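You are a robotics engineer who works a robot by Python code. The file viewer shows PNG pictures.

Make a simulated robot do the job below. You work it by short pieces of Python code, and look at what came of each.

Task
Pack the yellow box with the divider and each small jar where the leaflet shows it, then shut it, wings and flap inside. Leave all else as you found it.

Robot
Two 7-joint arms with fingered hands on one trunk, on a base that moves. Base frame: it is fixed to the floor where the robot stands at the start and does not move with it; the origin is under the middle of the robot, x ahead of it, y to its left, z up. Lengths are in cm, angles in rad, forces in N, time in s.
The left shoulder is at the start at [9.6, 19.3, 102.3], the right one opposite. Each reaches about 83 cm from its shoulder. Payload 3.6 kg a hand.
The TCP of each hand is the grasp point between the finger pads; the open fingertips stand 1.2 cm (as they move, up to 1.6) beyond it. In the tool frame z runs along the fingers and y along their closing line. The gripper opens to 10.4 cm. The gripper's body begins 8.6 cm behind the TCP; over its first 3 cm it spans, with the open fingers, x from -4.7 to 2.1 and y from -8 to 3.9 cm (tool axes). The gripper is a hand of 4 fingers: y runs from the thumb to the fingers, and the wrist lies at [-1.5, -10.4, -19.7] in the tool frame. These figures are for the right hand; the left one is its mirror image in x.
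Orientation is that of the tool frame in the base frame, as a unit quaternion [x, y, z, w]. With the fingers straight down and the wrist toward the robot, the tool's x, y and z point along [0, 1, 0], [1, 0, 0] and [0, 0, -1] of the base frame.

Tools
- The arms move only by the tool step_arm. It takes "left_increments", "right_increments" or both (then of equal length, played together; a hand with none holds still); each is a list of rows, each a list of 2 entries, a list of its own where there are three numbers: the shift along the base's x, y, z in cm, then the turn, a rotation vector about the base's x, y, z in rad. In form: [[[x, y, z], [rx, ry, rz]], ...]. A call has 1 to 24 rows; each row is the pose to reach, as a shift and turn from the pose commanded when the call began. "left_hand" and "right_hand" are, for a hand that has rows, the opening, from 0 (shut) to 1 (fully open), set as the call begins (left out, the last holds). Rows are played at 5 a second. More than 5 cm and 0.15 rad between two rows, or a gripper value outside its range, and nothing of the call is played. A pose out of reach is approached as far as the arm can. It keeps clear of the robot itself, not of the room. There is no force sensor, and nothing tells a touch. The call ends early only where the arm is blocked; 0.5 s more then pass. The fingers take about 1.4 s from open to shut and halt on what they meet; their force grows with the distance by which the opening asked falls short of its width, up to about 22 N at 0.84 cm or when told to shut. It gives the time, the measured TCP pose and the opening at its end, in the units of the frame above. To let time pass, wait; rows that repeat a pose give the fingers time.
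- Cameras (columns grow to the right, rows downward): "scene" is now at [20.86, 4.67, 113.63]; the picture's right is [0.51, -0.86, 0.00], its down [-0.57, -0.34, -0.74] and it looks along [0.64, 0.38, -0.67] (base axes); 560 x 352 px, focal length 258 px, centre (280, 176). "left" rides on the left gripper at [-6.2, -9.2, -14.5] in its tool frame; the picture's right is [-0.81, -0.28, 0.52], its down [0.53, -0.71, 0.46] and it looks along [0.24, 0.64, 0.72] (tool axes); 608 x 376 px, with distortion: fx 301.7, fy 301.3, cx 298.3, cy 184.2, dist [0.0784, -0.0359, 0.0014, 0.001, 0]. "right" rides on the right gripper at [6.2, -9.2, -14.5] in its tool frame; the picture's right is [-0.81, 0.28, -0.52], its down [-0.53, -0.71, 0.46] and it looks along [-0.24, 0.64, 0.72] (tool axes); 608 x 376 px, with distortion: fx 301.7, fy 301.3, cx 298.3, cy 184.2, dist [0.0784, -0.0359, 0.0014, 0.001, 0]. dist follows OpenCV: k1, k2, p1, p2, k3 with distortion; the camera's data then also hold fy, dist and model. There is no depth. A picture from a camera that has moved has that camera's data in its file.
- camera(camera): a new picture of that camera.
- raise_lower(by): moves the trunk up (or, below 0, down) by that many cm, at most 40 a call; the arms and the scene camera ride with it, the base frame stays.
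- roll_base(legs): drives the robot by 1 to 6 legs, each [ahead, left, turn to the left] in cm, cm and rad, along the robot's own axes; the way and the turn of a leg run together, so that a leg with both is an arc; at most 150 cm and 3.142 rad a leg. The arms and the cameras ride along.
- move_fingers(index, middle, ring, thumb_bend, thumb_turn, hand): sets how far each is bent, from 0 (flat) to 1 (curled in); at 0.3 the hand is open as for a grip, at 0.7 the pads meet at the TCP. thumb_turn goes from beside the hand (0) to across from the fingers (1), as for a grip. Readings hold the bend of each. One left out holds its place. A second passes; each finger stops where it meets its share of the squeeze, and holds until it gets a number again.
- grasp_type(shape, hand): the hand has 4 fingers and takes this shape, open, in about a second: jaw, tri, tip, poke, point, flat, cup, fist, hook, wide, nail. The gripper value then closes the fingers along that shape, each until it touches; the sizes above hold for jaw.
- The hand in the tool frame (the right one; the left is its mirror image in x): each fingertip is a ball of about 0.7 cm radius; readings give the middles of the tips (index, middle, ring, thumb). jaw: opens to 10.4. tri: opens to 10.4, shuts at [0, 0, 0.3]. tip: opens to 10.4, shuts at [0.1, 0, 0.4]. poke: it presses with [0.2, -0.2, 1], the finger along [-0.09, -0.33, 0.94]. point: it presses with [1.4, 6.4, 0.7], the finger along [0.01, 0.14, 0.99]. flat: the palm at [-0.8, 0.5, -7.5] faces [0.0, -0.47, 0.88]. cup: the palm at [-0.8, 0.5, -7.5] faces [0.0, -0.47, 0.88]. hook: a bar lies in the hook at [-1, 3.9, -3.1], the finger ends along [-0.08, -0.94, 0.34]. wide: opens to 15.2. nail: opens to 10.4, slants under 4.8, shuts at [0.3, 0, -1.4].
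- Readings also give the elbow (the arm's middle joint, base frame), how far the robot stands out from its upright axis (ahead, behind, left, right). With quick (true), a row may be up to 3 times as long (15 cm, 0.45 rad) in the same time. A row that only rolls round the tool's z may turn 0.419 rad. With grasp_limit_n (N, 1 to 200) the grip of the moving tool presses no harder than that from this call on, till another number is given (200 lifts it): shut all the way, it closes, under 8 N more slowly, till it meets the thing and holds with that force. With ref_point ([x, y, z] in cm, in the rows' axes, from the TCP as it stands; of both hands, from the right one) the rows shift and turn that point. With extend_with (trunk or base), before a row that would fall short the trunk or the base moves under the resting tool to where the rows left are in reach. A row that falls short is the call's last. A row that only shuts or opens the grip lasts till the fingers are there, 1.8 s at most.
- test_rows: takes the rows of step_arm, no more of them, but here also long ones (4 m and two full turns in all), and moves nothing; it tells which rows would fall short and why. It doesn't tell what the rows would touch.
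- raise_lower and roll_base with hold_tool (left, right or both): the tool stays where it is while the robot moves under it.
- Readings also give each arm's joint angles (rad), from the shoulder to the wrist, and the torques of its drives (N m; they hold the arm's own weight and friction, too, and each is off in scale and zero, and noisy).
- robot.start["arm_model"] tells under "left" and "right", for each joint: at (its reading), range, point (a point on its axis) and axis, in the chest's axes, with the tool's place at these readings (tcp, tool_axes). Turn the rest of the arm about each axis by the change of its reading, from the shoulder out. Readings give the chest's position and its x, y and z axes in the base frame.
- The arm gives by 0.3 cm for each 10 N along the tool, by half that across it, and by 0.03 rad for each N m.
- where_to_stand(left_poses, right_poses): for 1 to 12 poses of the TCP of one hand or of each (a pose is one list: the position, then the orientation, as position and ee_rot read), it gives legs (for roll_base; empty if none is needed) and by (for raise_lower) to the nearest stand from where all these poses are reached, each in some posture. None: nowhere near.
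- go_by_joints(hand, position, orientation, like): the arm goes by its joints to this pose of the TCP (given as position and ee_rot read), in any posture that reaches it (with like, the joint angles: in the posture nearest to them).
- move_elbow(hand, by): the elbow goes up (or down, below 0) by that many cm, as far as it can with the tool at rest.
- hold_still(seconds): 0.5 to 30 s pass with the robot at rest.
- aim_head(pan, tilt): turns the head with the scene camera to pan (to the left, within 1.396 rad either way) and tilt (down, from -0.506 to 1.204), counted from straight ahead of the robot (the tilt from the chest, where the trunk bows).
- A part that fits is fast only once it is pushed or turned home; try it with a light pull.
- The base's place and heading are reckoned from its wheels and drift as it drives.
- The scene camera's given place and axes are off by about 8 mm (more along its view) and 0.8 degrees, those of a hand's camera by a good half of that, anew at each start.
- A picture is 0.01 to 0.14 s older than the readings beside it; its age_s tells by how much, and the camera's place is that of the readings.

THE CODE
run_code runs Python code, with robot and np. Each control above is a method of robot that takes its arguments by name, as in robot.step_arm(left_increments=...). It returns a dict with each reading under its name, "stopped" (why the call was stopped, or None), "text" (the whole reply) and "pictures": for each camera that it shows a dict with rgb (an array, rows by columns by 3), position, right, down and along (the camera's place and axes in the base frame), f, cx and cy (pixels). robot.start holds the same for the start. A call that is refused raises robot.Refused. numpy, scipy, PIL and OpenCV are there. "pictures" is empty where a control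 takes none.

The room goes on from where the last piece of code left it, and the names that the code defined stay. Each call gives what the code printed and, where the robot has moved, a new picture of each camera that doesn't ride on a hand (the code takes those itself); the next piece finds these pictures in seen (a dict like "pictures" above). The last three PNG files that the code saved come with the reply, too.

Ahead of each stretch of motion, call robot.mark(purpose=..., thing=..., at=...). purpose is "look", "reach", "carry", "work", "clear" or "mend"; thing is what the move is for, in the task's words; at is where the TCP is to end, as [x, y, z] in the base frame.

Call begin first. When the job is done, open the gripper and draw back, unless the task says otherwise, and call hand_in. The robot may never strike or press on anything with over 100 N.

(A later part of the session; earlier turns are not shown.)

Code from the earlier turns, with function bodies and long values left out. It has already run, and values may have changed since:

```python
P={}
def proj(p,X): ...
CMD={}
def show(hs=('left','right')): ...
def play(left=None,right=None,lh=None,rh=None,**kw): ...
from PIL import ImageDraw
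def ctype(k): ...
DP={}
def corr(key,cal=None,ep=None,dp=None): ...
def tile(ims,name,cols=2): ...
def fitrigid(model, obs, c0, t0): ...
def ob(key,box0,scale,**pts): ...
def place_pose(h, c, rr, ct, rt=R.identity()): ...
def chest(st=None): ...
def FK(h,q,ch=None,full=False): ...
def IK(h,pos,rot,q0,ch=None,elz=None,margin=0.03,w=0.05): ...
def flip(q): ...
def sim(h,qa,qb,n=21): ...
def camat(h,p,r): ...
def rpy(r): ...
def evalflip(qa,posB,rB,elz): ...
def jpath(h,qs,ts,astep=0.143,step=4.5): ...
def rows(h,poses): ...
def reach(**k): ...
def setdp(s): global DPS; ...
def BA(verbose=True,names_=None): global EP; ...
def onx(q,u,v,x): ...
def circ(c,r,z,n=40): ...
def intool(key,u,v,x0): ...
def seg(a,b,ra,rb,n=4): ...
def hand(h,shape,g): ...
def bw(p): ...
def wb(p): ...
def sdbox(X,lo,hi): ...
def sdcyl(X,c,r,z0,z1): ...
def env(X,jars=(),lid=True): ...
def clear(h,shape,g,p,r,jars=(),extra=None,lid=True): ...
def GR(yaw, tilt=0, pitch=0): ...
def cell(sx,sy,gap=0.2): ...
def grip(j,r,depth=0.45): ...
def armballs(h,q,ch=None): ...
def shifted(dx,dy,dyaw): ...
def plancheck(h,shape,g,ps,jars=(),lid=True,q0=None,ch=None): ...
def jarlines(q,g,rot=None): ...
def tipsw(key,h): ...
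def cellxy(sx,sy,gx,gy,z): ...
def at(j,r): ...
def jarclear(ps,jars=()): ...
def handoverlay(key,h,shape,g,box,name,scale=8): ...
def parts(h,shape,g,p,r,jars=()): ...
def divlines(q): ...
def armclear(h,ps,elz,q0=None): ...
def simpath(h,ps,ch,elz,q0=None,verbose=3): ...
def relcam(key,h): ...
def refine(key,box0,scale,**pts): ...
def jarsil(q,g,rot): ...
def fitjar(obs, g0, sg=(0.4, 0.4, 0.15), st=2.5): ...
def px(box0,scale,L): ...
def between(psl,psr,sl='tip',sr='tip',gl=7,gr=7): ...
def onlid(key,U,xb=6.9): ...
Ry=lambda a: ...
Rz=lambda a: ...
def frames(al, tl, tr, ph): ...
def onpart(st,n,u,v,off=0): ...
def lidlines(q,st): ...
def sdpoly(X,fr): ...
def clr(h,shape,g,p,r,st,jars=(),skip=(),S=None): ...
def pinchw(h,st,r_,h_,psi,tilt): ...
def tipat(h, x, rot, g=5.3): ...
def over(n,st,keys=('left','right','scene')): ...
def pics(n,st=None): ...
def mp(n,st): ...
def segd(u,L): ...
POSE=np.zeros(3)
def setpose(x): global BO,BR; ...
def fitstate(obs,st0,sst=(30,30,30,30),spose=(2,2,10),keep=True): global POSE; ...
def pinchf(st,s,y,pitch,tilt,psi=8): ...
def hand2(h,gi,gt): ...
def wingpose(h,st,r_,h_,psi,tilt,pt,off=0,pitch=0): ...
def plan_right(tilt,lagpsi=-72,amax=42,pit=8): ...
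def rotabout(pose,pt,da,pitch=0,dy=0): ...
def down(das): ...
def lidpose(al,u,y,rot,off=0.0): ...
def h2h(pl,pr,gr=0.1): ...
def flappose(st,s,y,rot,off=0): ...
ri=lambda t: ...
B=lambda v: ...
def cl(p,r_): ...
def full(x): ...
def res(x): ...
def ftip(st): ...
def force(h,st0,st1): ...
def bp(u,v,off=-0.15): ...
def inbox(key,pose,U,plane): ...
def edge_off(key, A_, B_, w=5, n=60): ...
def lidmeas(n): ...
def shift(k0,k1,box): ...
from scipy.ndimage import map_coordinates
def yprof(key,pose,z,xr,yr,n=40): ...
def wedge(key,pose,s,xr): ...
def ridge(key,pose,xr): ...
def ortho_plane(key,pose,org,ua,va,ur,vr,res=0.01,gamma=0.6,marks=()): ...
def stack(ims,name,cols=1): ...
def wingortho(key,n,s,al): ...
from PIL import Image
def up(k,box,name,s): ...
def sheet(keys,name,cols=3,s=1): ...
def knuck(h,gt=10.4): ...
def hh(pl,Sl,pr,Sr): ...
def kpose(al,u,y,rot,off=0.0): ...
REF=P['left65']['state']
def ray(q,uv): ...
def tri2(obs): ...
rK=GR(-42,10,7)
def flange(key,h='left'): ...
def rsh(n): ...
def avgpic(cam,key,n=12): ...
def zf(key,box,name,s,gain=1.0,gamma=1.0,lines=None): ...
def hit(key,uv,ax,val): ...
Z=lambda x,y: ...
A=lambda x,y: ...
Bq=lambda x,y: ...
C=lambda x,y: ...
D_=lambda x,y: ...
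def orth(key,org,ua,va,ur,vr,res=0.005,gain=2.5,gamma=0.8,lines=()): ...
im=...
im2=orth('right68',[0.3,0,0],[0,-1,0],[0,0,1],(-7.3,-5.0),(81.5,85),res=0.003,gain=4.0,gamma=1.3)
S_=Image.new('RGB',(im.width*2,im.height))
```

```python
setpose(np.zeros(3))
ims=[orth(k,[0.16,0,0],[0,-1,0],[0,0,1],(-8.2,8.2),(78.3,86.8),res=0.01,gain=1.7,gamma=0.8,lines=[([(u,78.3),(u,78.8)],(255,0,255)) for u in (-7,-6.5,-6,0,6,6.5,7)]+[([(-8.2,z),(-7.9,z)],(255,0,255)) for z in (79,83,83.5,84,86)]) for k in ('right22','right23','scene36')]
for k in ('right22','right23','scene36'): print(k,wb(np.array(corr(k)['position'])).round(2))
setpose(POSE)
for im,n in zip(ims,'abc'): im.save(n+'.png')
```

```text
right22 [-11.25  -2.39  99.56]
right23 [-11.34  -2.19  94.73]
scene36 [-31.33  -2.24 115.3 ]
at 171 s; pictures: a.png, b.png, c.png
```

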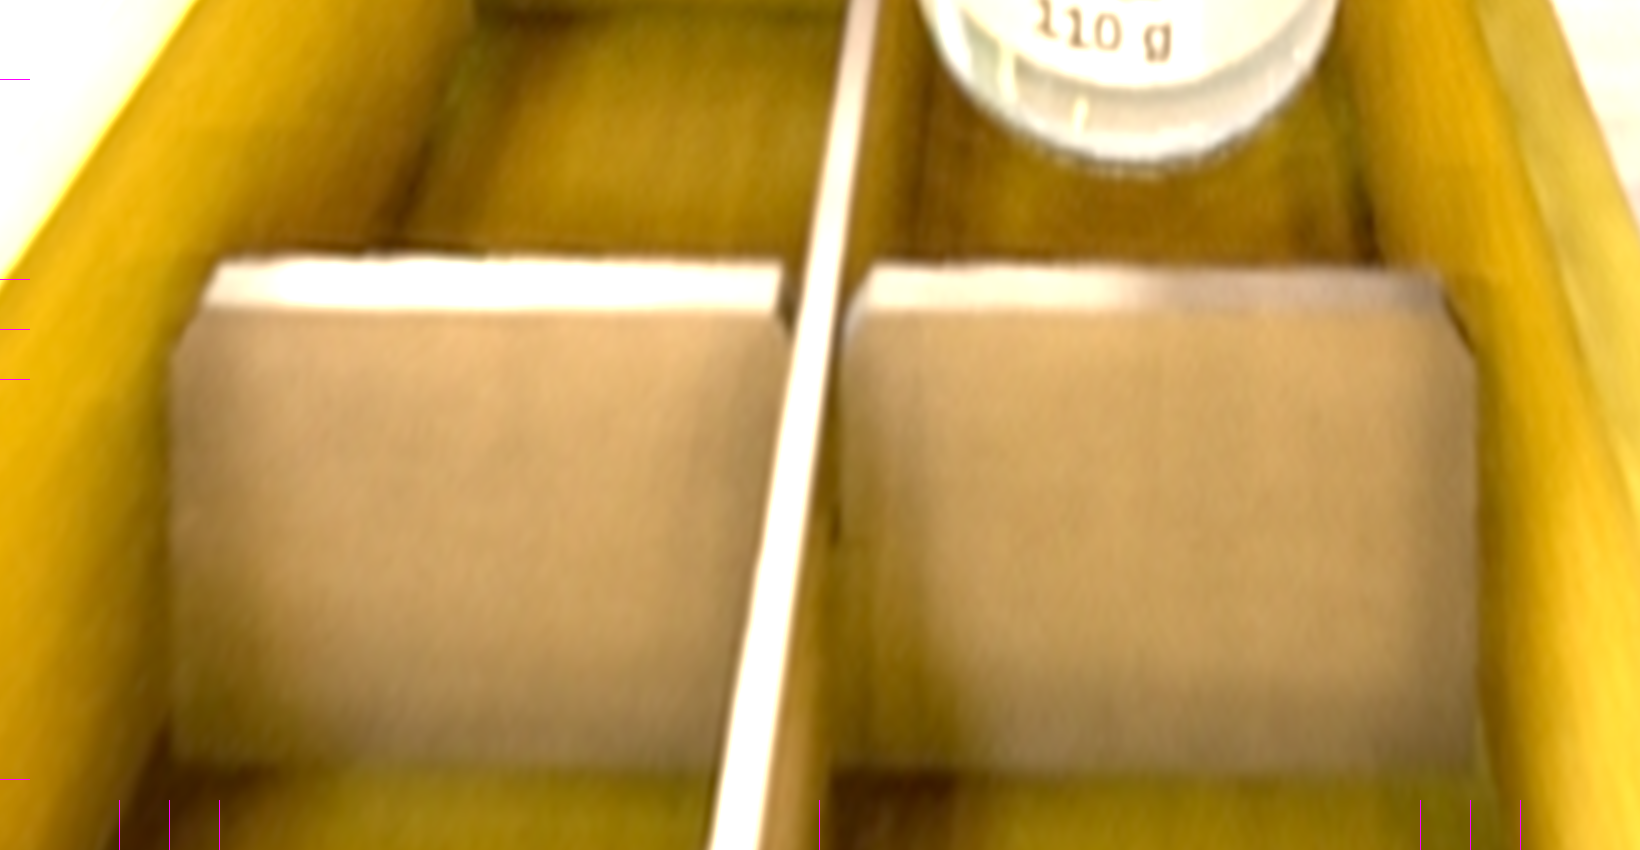

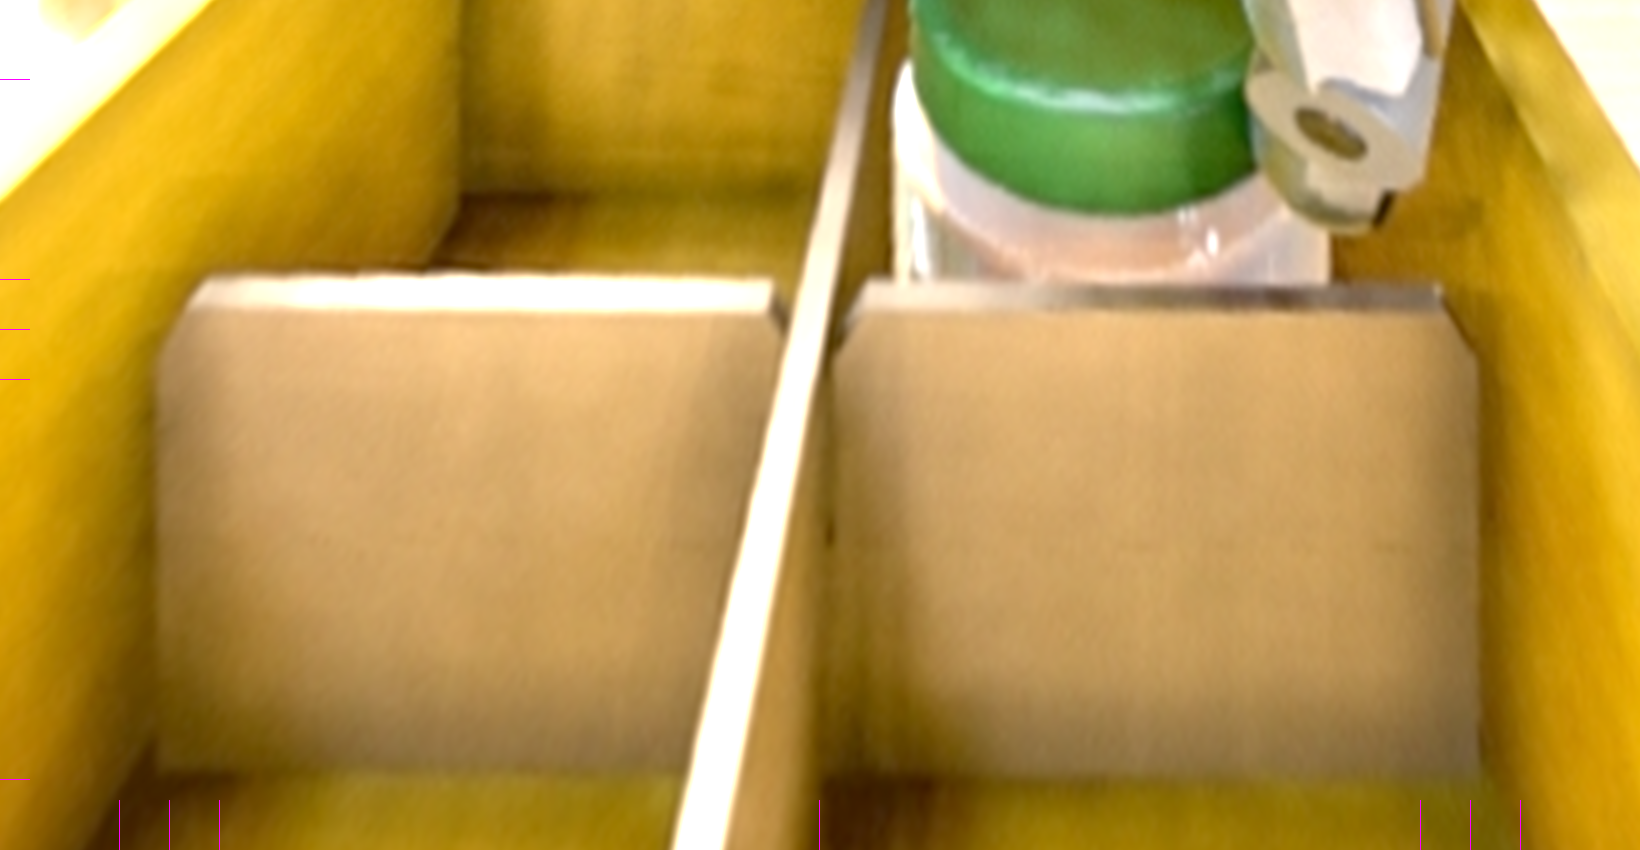

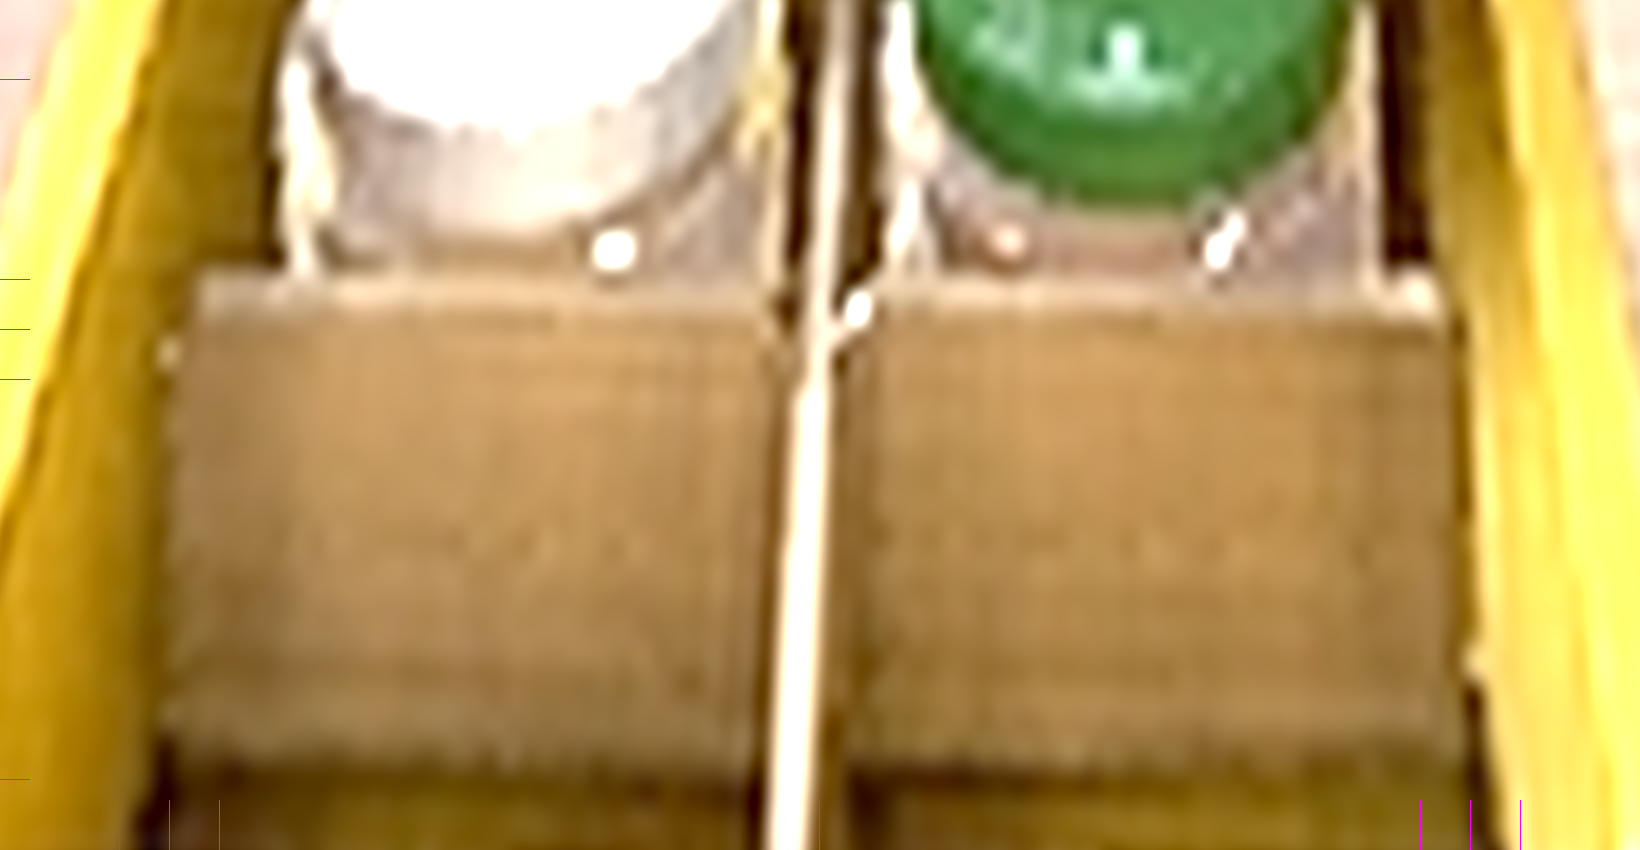

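```python
def prof(key,A_,B_,w=8,n=80,lum=False):
    g=P[key].get('avg',P[key]['rgb']).astype(float) if key[-2:]=='68' else P[key]['rgb'].astype(float); A_=np.array(A_,float);B_=np.array(B_,float); e=(B_-A_)/np.linalg.norm(B_-A_); nn=np.array([-e[1],e[0]])
    ts=np.linspace(-w,w,int(20*w)+1); pts=A_+np.outer(np.linspace(0,1,n),B_-A_); X=pts[:,None]+ts[None,:,None]*nn
    return ts,np.stack([map_coordinates(g[...,c],[X[...,1]-.5,X[...,0]-.5],order=3).mean(0) for c in range(3)],1)
import matplotlib; matplotlib.use('Agg'); import matplotlib.pyplot as plt
fig,ax_=plt.subplots(2,2,figsize=(16,11))
for a,(A_,B_,t_) in zip(ax_.ravel(),[((110,285),(130,309),'wing top part'),((135,315),(160,344),'wing middle'),((160,344),(184,372),'wing low'),((205,372),(235,336),'front rim')]):
    for n in (62,63,64,65,66,67,68):
        ts,pr=prof('right%d'%n,A_,B_,w=22 if t_!='front rim' else 8); y=pr[:,:2].mean(1); a.plot(ts,y/y.mean(),label=str(n))
    a.set_title(t_); a.grid(); a.legend()
plt.tight_layout(); plt.savefig('a.png',dpi=100)
```

```text
Traceback (most recent call last):
  File "code178", line 5, in <module>
    import matplotlib; matplotlib.use('Agg'); import matplotlib.pyplot as plt
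    ^^^^^^^^^^^^^^^^^
ModuleNotFoundError: No module named 'matplotlib'
at 171 s; pictures: none, as the robot has not moved
```

```python
def bands(cam,ns,A_,B_,w,gain=2.0):
    rows_=[]
    for n in ns:
        ts,pr=prof(cam+str(n),A_,B_,w=w); y=pr[:,:2].mean(1); y=np.log(y+10); d=np.gradient(y)
        pk=[i for i in range(3,len(d)-3) if abs(d[i])>0.012 and abs(d[i])==np.abs(d[max(0,i-6):i+7]).max()]
        def sub(i): a,b,c=np.abs(d[i-1:i+2]); return ts[i]+0.1*0.5*(a-c)/(a-2*b+c)
        print(n,[('%+.2f'%sub(i))+('^' if d[i]>0 else 'v') for i in pk])
        pr=pr/pr.mean()*110; rows_.append(np.repeat(np.clip(pr,0,255)[None],14,0))
    a=np.vstack(rows_).astype(np.uint8); return Image.fromarray(a).resize((a.shape[1]*3,a.shape[0]*3),Image.NEAREST)
ns=(62,63,64,65,66,67,68)
ims=[]
for A_,B_ in [((135,315),(160,344)),((160,344),(184,372))]:
    print(A_,B_); ims.append(bands('right',ns,A_,B_,22))
print('front rim'); ims.append(bands('right',ns,(205,368),(222,346),8))
S_=Image.new('RGB',(max(i.width for i in ims),sum(i.height+10 for i in ims))); y=0
for i in ims: S_.paste(i,(0,y)); y+=i.height+10
S_.save('a.png')
```

```text
(135, 315) (160, 344)
62 ['-17.16v', '-9.10v', '-6.12^', '-3.78v', '+1.19^', '+5.18^']
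63 ['-16.80v', '-8.91v', '-5.78^', '-3.54v', '+1.54^', '+5.37^']
64 ['-16.86v', '-8.98v', '-5.83^', '-3.55v', '+1.52^', '+5.33^']
65 ['-16.74v', '-8.87v', '-5.74^', '-3.34v', '+1.71^', '+5.40^']
66 ['-17.29v', '-9.27v', '-6.39^', '-3.99v', '+1.10^', '+4.91^']
67 ['-17.49v', '-9.34v', '-6.46^', '-4.15v', '+0.89^', '+2.77v', '+4.90^']
68 ['-17.46v', '-9.32v', '-6.52^', '-4.14v', '+0.89^', '+2.77v', '+4.90^']
(160, 344) (184, 372)
62 ['-13.53v', '-5.06^', '-2.43v', '+1.91^', '+3.74v', '+5.14^']
63 ['-13.30v', '-4.82^', '-2.29v', '+2.18^', '+5.51^']
64 ['-13.29v', '-4.86^', '-2.35v', '+2.05^', '+3.85v', '+5.18^']
65 ['-13.21v', '-4.82^', '-2.32v', '+2.21^', '+5.52^']
66 ['-13.66v', '-5.36^', '-2.79v', '+1.66^', '+3.39v', '+4.81^']
67 ['-13.61v', '-5.33^', '-2.74v', '+1.58^', '+3.39v', '+4.83^']
68 ['-13.68v', '-5.33^', '-2.77v', '+1.59^', '+3.40v', '+4.83^']
front rim
62 ['-0.73^', '+1.34v', '+3.71^']
63 ['-0.43^', '+1.71v']
64 ['-0.42^', '+1.75v']
65 ['-0.48^', '+1.65v']
66 ['-1.38^', '+0.71v']
67 ['-1.73^', '+0.38v']
68 ['-1.73^', '+0.37v']
at 171 s; pictures: a.png
```

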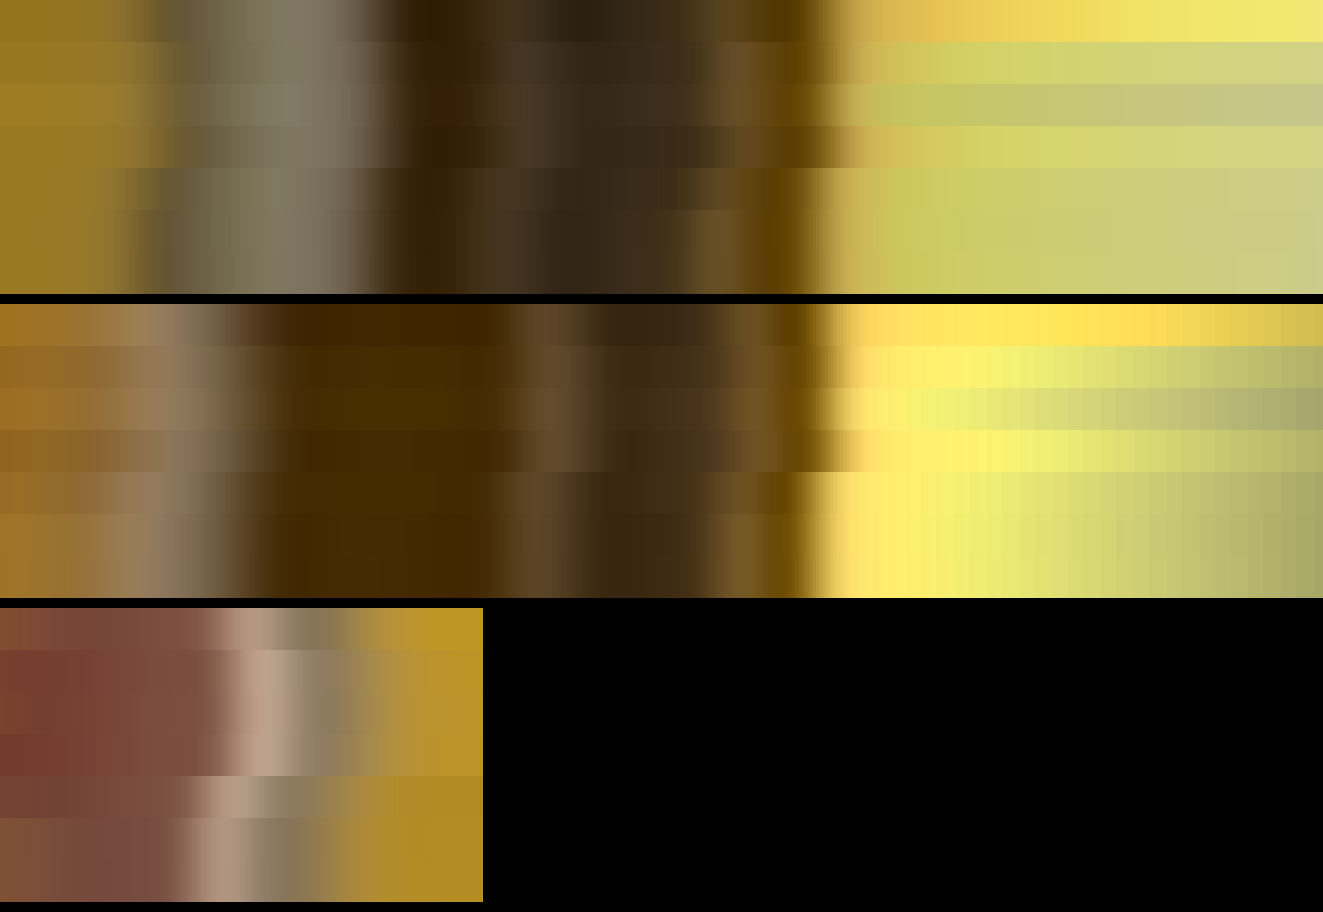

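```python
ns=(62,63,64,65,66,67,68)
for n in ns: print(n,'bg',shift('scene65','scene%d'%n,(355,190,450,255)),'leaflet',shift('scene65','scene%d'%n,(50,150,135,225)))
a=np.mean([P['scene%d'%n]['rgb'].astype(float) for n in (63,64,65)],0); P['sU']=dict(P['scene65']); P['sU']['avg']=a
i1=zf('sU',(300,160,335,235),'x.png',14,1.3); i2=zf('scene68',(300,160,335,235),'x.png',14,1.3); i3=zf('scene66',(300,160,335,235),'x.png',14,1.3)
S_=Image.new('RGB',(i1.width*3,i1.height)); S_.paste(i1,(0,0)); S_.paste(i3,(i1.width,0)); S_.paste(i2,(2*i1.width,0)); S_.save('a.png')
for nm,A_,B_ in [('R wing upper',(313.3,190),(313.0,200)),('R wing lower',(312.8,204),(312.2,214)),('R wall outer',(318,202),(322.5,220)),('L wing lower',(222.0,208),(223.2,224)),('L wall outer',(218.5,205),(215.7,226)),('R back',(309,167),(311,177)),('L back',(224,171),(222.5,180))]:
    print(nm); bands('scene',ns,A_,B_,6)
```

```text
62 bg [-0.53  0.53] leaflet [1.07 0.72]
63 bg [-0.02 -0.  ] leaflet [ 0.05 -0.02]
64 bg [-0.02 -0.  ] leaflet [ 0.03 -0.  ]
65 bg [-0. -0.] leaflet [0.01 0.01]
66 bg [-0.1  -0.04] leaflet [ 0.36 -0.07]
67 bg [-0.22 -0.19] leaflet [ 0.62 -0.12]
68 bg [-0.22 -0.18] leaflet [ 0.62 -0.14]
R wing upper
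62 ['-4.10^', '-2.25v', '+0.12^']
63 ['-2.44v', '+0.21^']
64 ['-2.45v', '+0.22^']
65 ['-2.45v', '-1.01v', '+0.37^', '+2.32v']
66 ['-4.10^', '-2.48v', '+0.13^']
67 ['-4.07^', '-2.44v', '+0.08^']
68 ['-4.07^', '-2.44v', '+0.07^']
R wing lower
62 ['-2.29v', '+0.49^', '+2.10v', '+3.79^']
63 ['-2.32v', '+0.58^', '+4.29^']
64 ['-2.32v', '+0.53^', '+2.10v', '+3.27^']
65 ['-2.33v', '-0.40v', '+0.56^', '+4.32^']
66 ['-2.36v', '+0.50^', '+2.13v']
67 ['-2.38v', '+0.45^', '+2.02v', '+3.25^']
68 ['-2.38v', '+0.44^', '+2.02v', '+3.26^']
R wall outer
62 ['+0.62^', '+4.05v']
63 ['+0.41^', '+3.92v', '+5.57v']
64 ['+0.47^', '+5.33v']
65 ['+0.43^', '+3.97v', '+5.59v']
66 ['+0.51^', '+5.47v']
67 ['+0.31^', '+3.33v', '+5.37v']
68 ['+0.31^', '+3.34v', '+5.37v']
L wing lower
62 ['-3.21v', '-0.25^']
63 ['-2.93v', '+0.24^']
64 ['-2.93v', '+0.22^']
65 ['-2.93v', '+0.21^']
66 ['-3.10v', '+0.09^']
67 ['-3.23v', '-0.12^']
68 ['-3.22v', '-0.12^']
L wall outer
62 ['-4.20^']
63 ['-2.83^']
64 ['-2.84^']
65 ['-2.83^']
66 ['-2.75^']
67 ['-4.20^']
68 ['-4.20^']
R back
62 ['-0.18^']
63 ['-0.31^']
64 ['-0.30^']
65 ['-0.30^']
66 ['-0.27^']
67 ['-0.29^']
68 ['-0.29^']
L back
62 ['-0.37v']
63 ['+0.24v', '+3.26v', '+5.58^']
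64 ['+4.05v']
65 []
66 []
67 []
68 []
at 171 s; pictures: x.png, a.png
```

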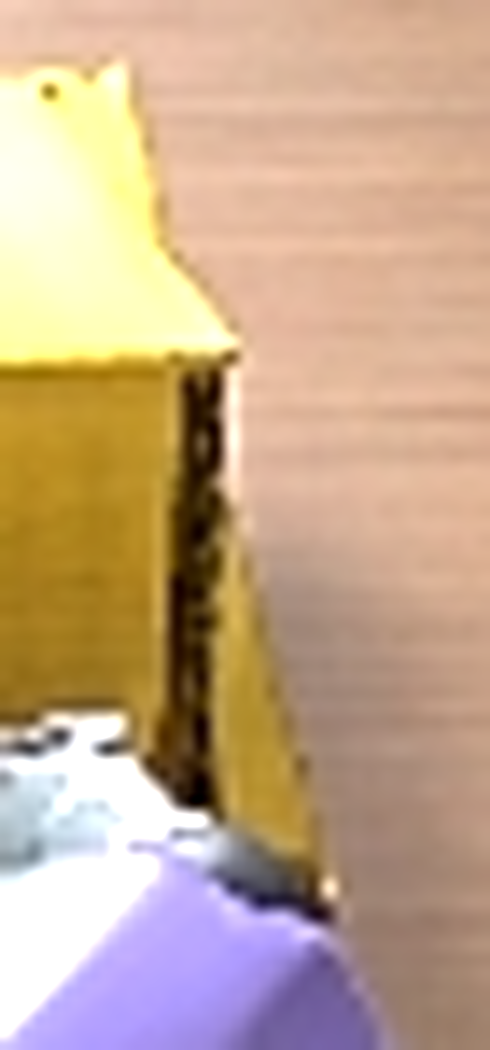

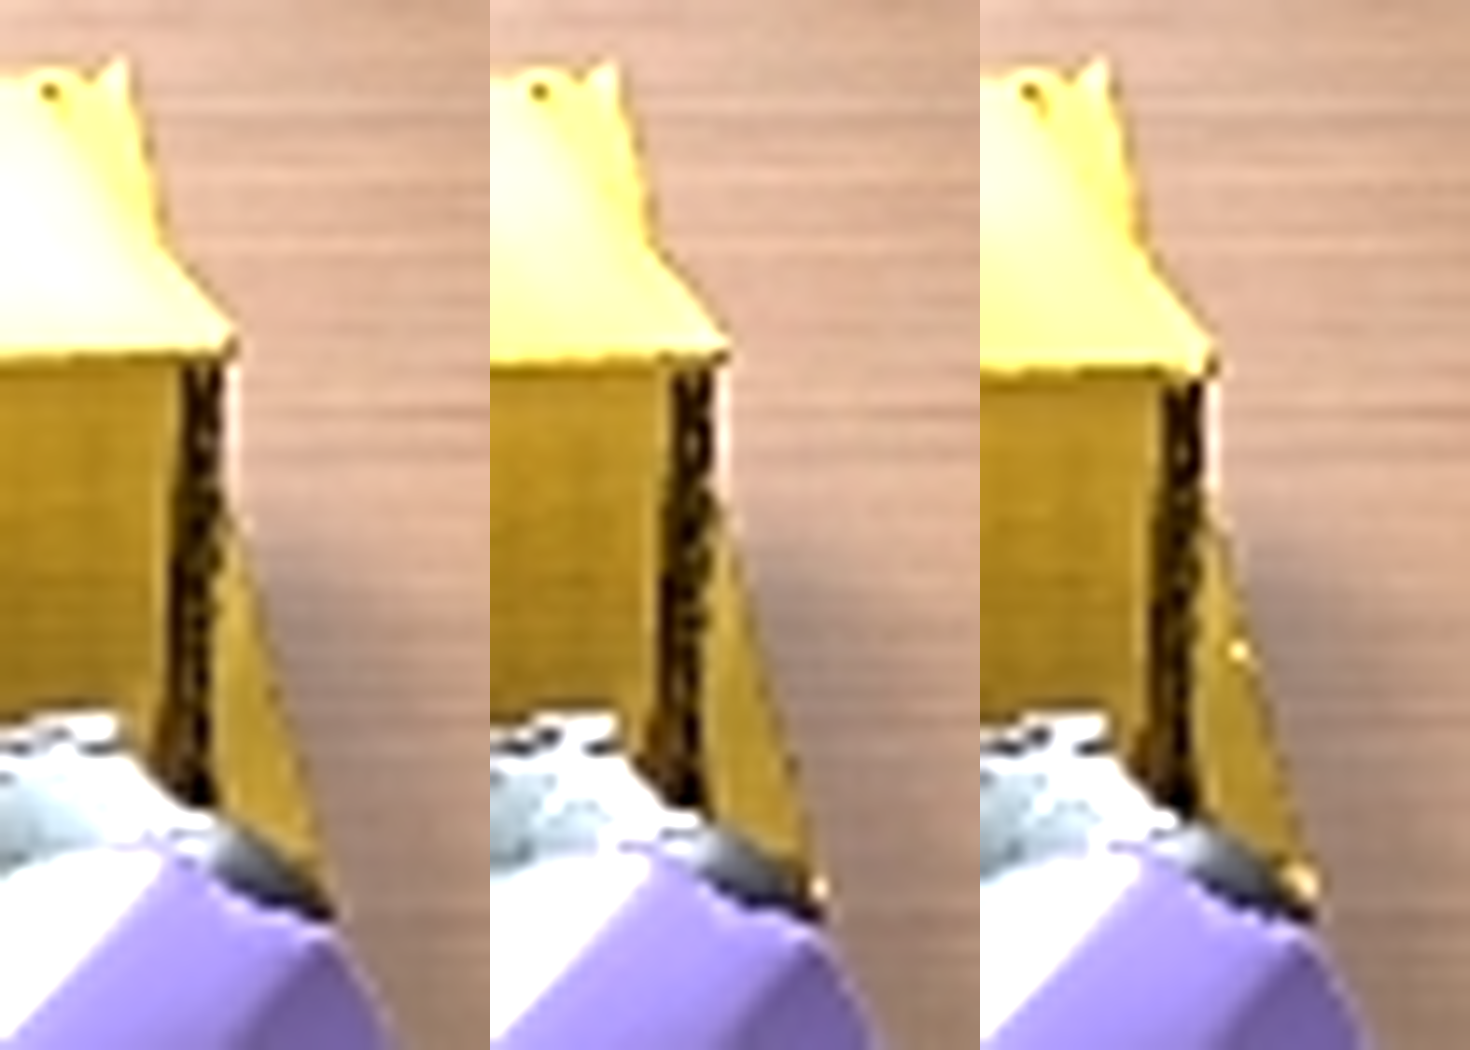

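```python
def cat(ims,name,vert=False):
    if vert:
        S_=Image.new('RGB',(max(i.width for i in ims),sum(i.height+6 for i in ims))); y=0
        for i in ims: S_.paste(i,(0,y)); y+=i.height+6
    else:
        S_=Image.new('RGB',(sum(i.width+6 for i in ims),max(i.height for i in ims))); x=0
        for i in ims: S_.paste(i,(x,0)); x+=i.width+6
    S_.save(name)
setpose(np.zeros(3))
ims=[]
for k in ('right22','right23'):
    ims.append(orth(k,[0,0,79.1],[0,-1,0],[1,0,0],(-8,8),(-6,1.5),res=0.01,gain=2.8,gamma=1.0,lines=[([(u,1.5),(u,1.1)],(255,0,255)) for u in (-7,-6.5,-6,0,6,6.5,7)]+[([(u,-6),(u,-5.6)],(255,0,255)) for u in (-7,-6.5,-6,0,6,6.5,7)]))
cat(ims,'a.png',True)
for k in ('right42','left42','left40','left41','right43','right31','right33','right34','left35','right25','right26','right38','right7','right8','right9','right12','right18'): print(k,wb(np.array(corr(k)['position'])).round(1),end='; ')
setpose(POSE)
for k in ('left49','left50','left52','left54','right54','right55','right56','right57'): print(k,wb(np.array(corr(k)['position'])).round(1),end='; ')
```

```text
right42 [ -3.7  -5.  119.5]; left42 [ -2.5   8.3 111.8]; left40 [ -2.6   8.3 111.8]; left41 [ -2.5   8.4 111.8]; right43 [ -3.6  -5.  119.6]; right31 [ -4.    8.6 105.3]; right33 [-4.2  8.5 99.9]; right34 [ -5.1   8.  104.5]; left35 [-10.8  11.9 101.2]; right25 [ -1.6 -30.9 108.2]; right26 [  5.1 -31.  108.2]; right38 [-11.9 -22.6 106.8]; right7 [-9.1  8.2 96.3]; right8 [-9.1  8.5 95.8]; right9 [-9.2  8.5 95.6]; right12 [ -7.1 -23.7 105.5]; right18 [ -8.4 -16.6 105.5]; left49 [ -8.7   7.1 111.5]; left50 [ -8.7   7.1 111.5]; left52 [ -8.6   6.9 111.5]; left54 [-12.5   6.8 108.4]; right54 [-14.5  -0.9 103.2]; right55 [-17.1  -0.9  98.8]; right56 [-17.1  -0.8  98.7]; right57 [-19.3   6.6 106.9];
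at 171 s; pictures: a.png
```

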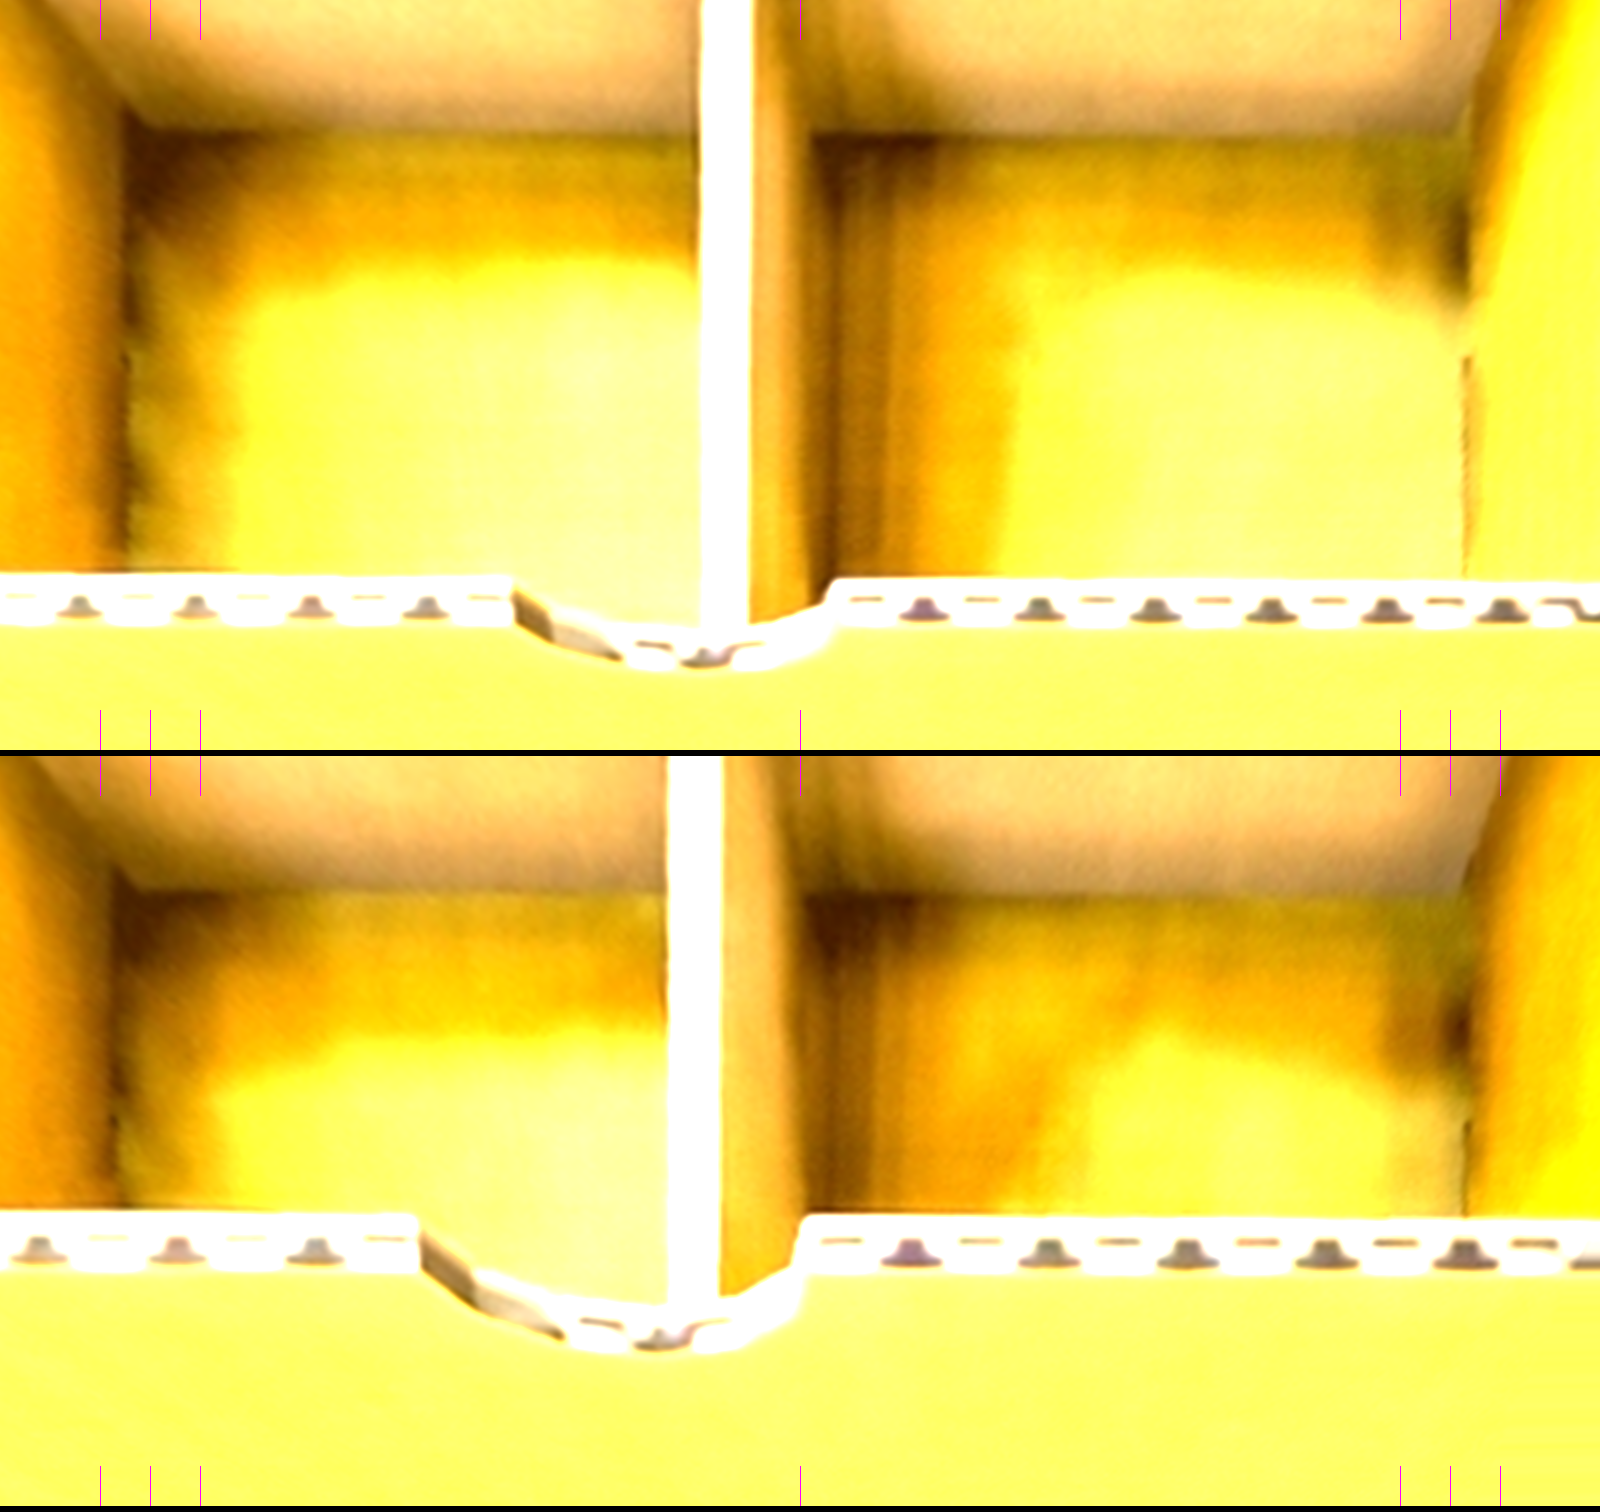

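```python
p0=CMD['left'][0]; pl=[(p0+[0,0,-d],rK) for d in (0.3,0.6,0.9,1.15,1.15)]
pr0,rr0=CMD['right']; pr=[(pr0+B([-d,0,0]),rr0) for d in (0.1,0.2,0.28,0.28,0.28)]
print(reach(right=pr,left=pl))
play(left=pl,right=pr); show(['left','right']); pics(69); print(lidmeas(69)); print('F',force('left',REF,P['left69']['state']),P['left69']['state']['left_joint torques'])
try: rsh(69)
except Exception as e: print(e)
up('right69',(0,0,608,376),'v_right.png',2); up('scene69',(140,60,420,280),'v_scene.png',4); up('left69',(0,0,608,376),'v_left.png',2)
```

```text
every row is in reach
left fingertips at the last pose, as now bent (base frame): [[55.9, 26.1, 92.5], [56.7, 27.4, 92.1], [57.6, 28.8, 92.5], [56.0, 23.3, 88.8]]
right fingertips at the last pose, as now bent (base frame): [[50.9, 21.8, 87.7], [45.6, 22.0, 89.3], [44.2, 21.5, 88.2], [49.8, 24.3, 87.2]]
True
t 173.4 stopped None
left [55.83 25.63 88.97] rpy [-11.29   5.44 -41.84] cmd [55.46 25.97 86.62] gap 9.58 fist elbow [38.73, 60.11, 112.08] 
   q [-0.511, 2.45, 1.248, 1.902, 1.778, -0.853, 0.518] tips [[-0.66, -0.42, -5.78], [0.94, -0.73, -5.77], [2.44, -0.95, -6.32], [-1.91, 1.94, -2.07]]
right [50.1  22.87 87.81] rpy [ 59.37 -12.12 -68.44] cmd [50.15 23.03 87.59] gap 1.17 tip elbow [25.67, 7.56, 73.15] 
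   q [0.969, -0.026, -1.126, 2.337, -1.159, -1.972, 1.784] tips [[0.18, 1.37, 0.4], [-0.86, -0.43, -4.76], [-2.48, -0.68, -5.45], [-0.02, -1.41, 0.29]]
{'lid': -0.41, 'bottom': -0.5, 'hinge': -0.45}
F [ 5.5  3.  40.4] [-3.95, 8.06, -7.54, 6.02, -0.72, -3.1, -0.52]
69 lid corner L [-0.43  1.86] lid corner R [-0.18  1.2 ] rim [-1.49  0.53] rim2 [-2.63  0.32] bg [-0.33  1.42]
at 173 s; pictures: scene, v_right.png, v_scene.png, v_left.png
```

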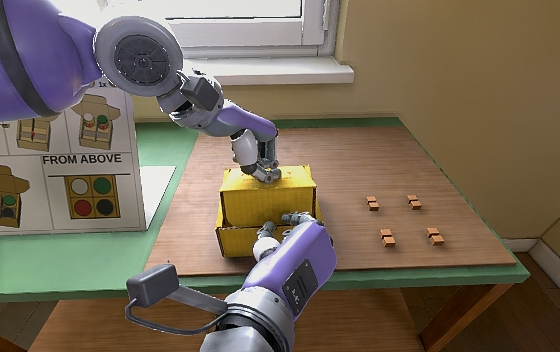

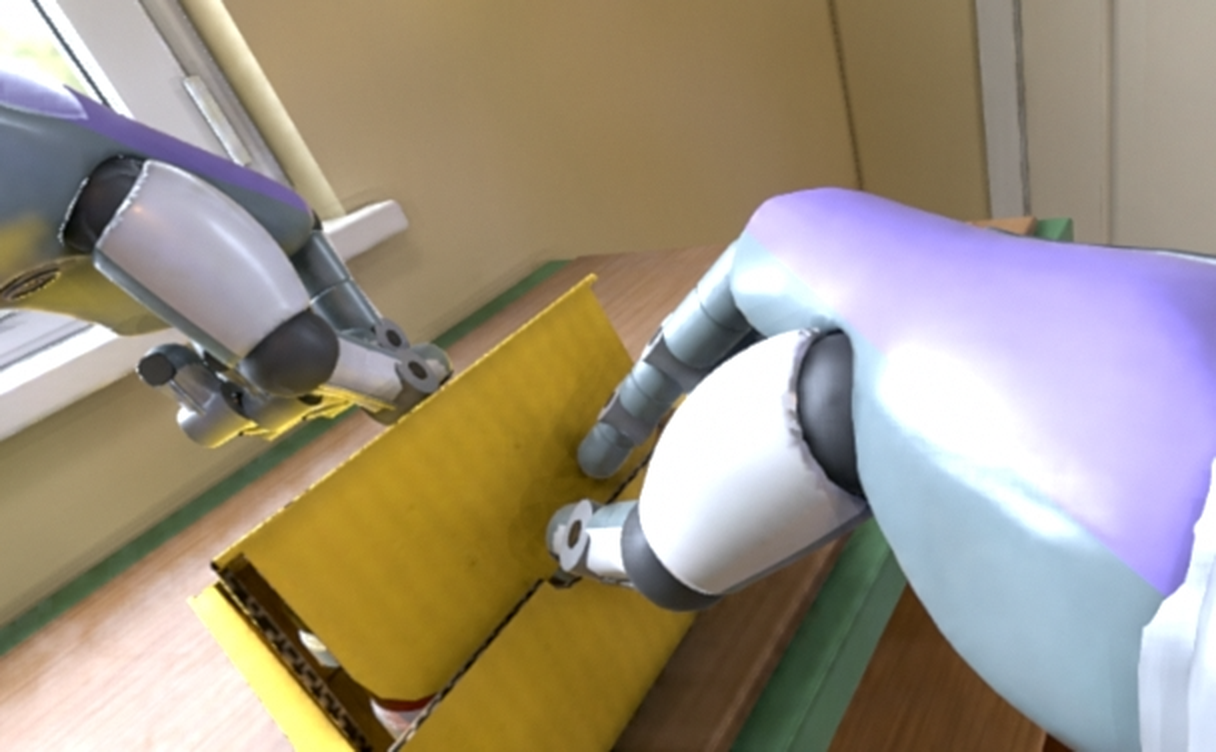

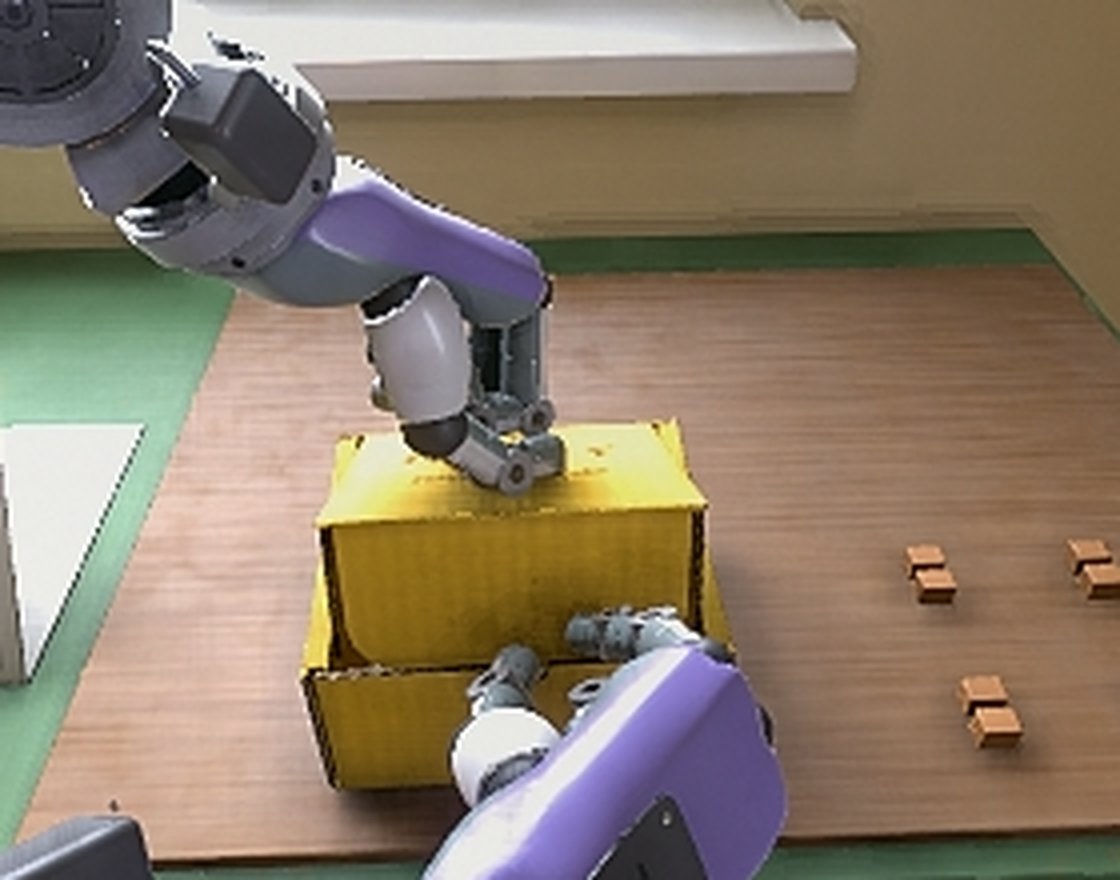

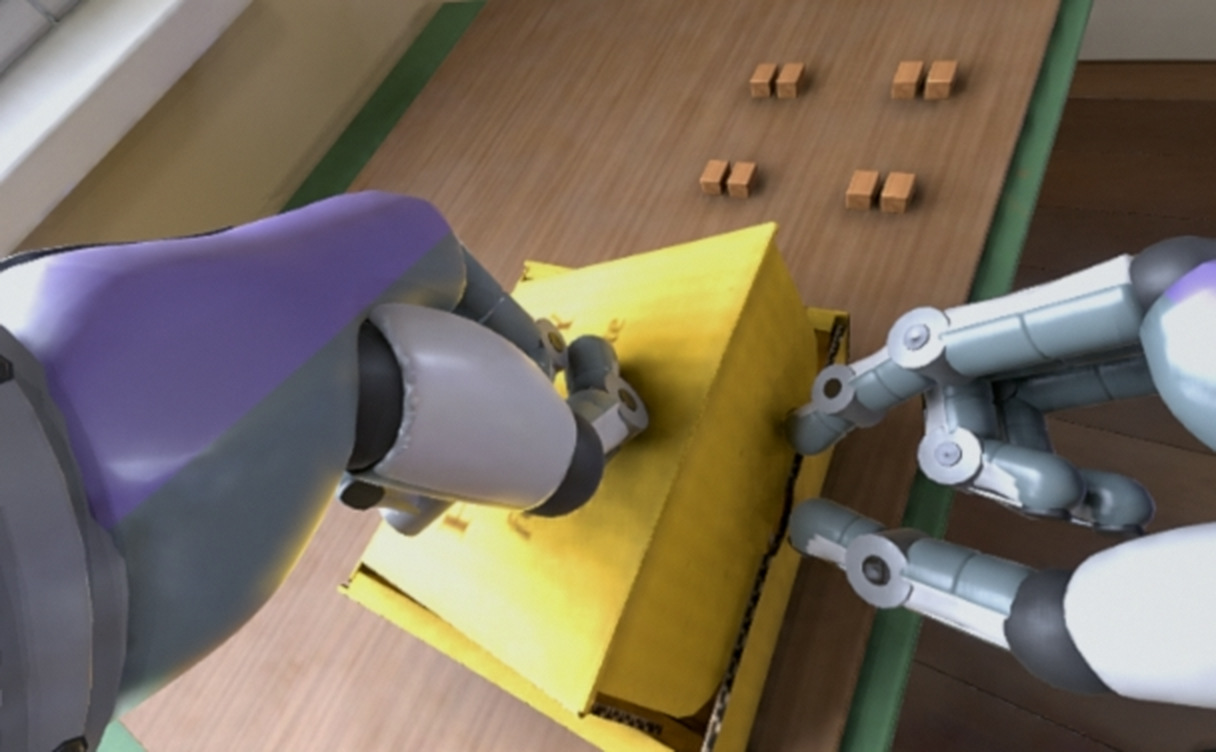

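```python
setpose(np.zeros(3))
ims=[]
mk=[([(u,z0),(u,z0+.3)],(255,0,255)) for u in (-7,-6.5,-6) for z0 in (81,86.2)]
for k in ('left40','left41','left42','right31','right33','right34','right9','right8'):
    im=orth(k,[0.16,0,0],[0,-1,0],[0,0,1],(-8.2,-4.2),(81,86.5),res=0.01,gain=2.2,gamma=0.8,lines=mk); ImageDraw.Draw(im).text((200,5),k,fill=(0,0,255)); ims.append(im)
cat(ims[:4],'a.png'); cat(ims[4:],'b.png')
setpose(POSE); ims=[]
for k in ('left49','left50','left53','left54'):
    im=orth(k,[0.16,0,0],[0,-1,0],[0,0,1],(-8.2,-4.2),(81,86.5),res=0.01,gain=2.5,gamma=0.8,lines=mk); ImageDraw.Draw(im).text((200,5),k,fill=(0,0,255)); ims.append(im)
cat(ims,'c.png')
```

```text
at 173 s; pictures: a.png, b.png, c.png
```

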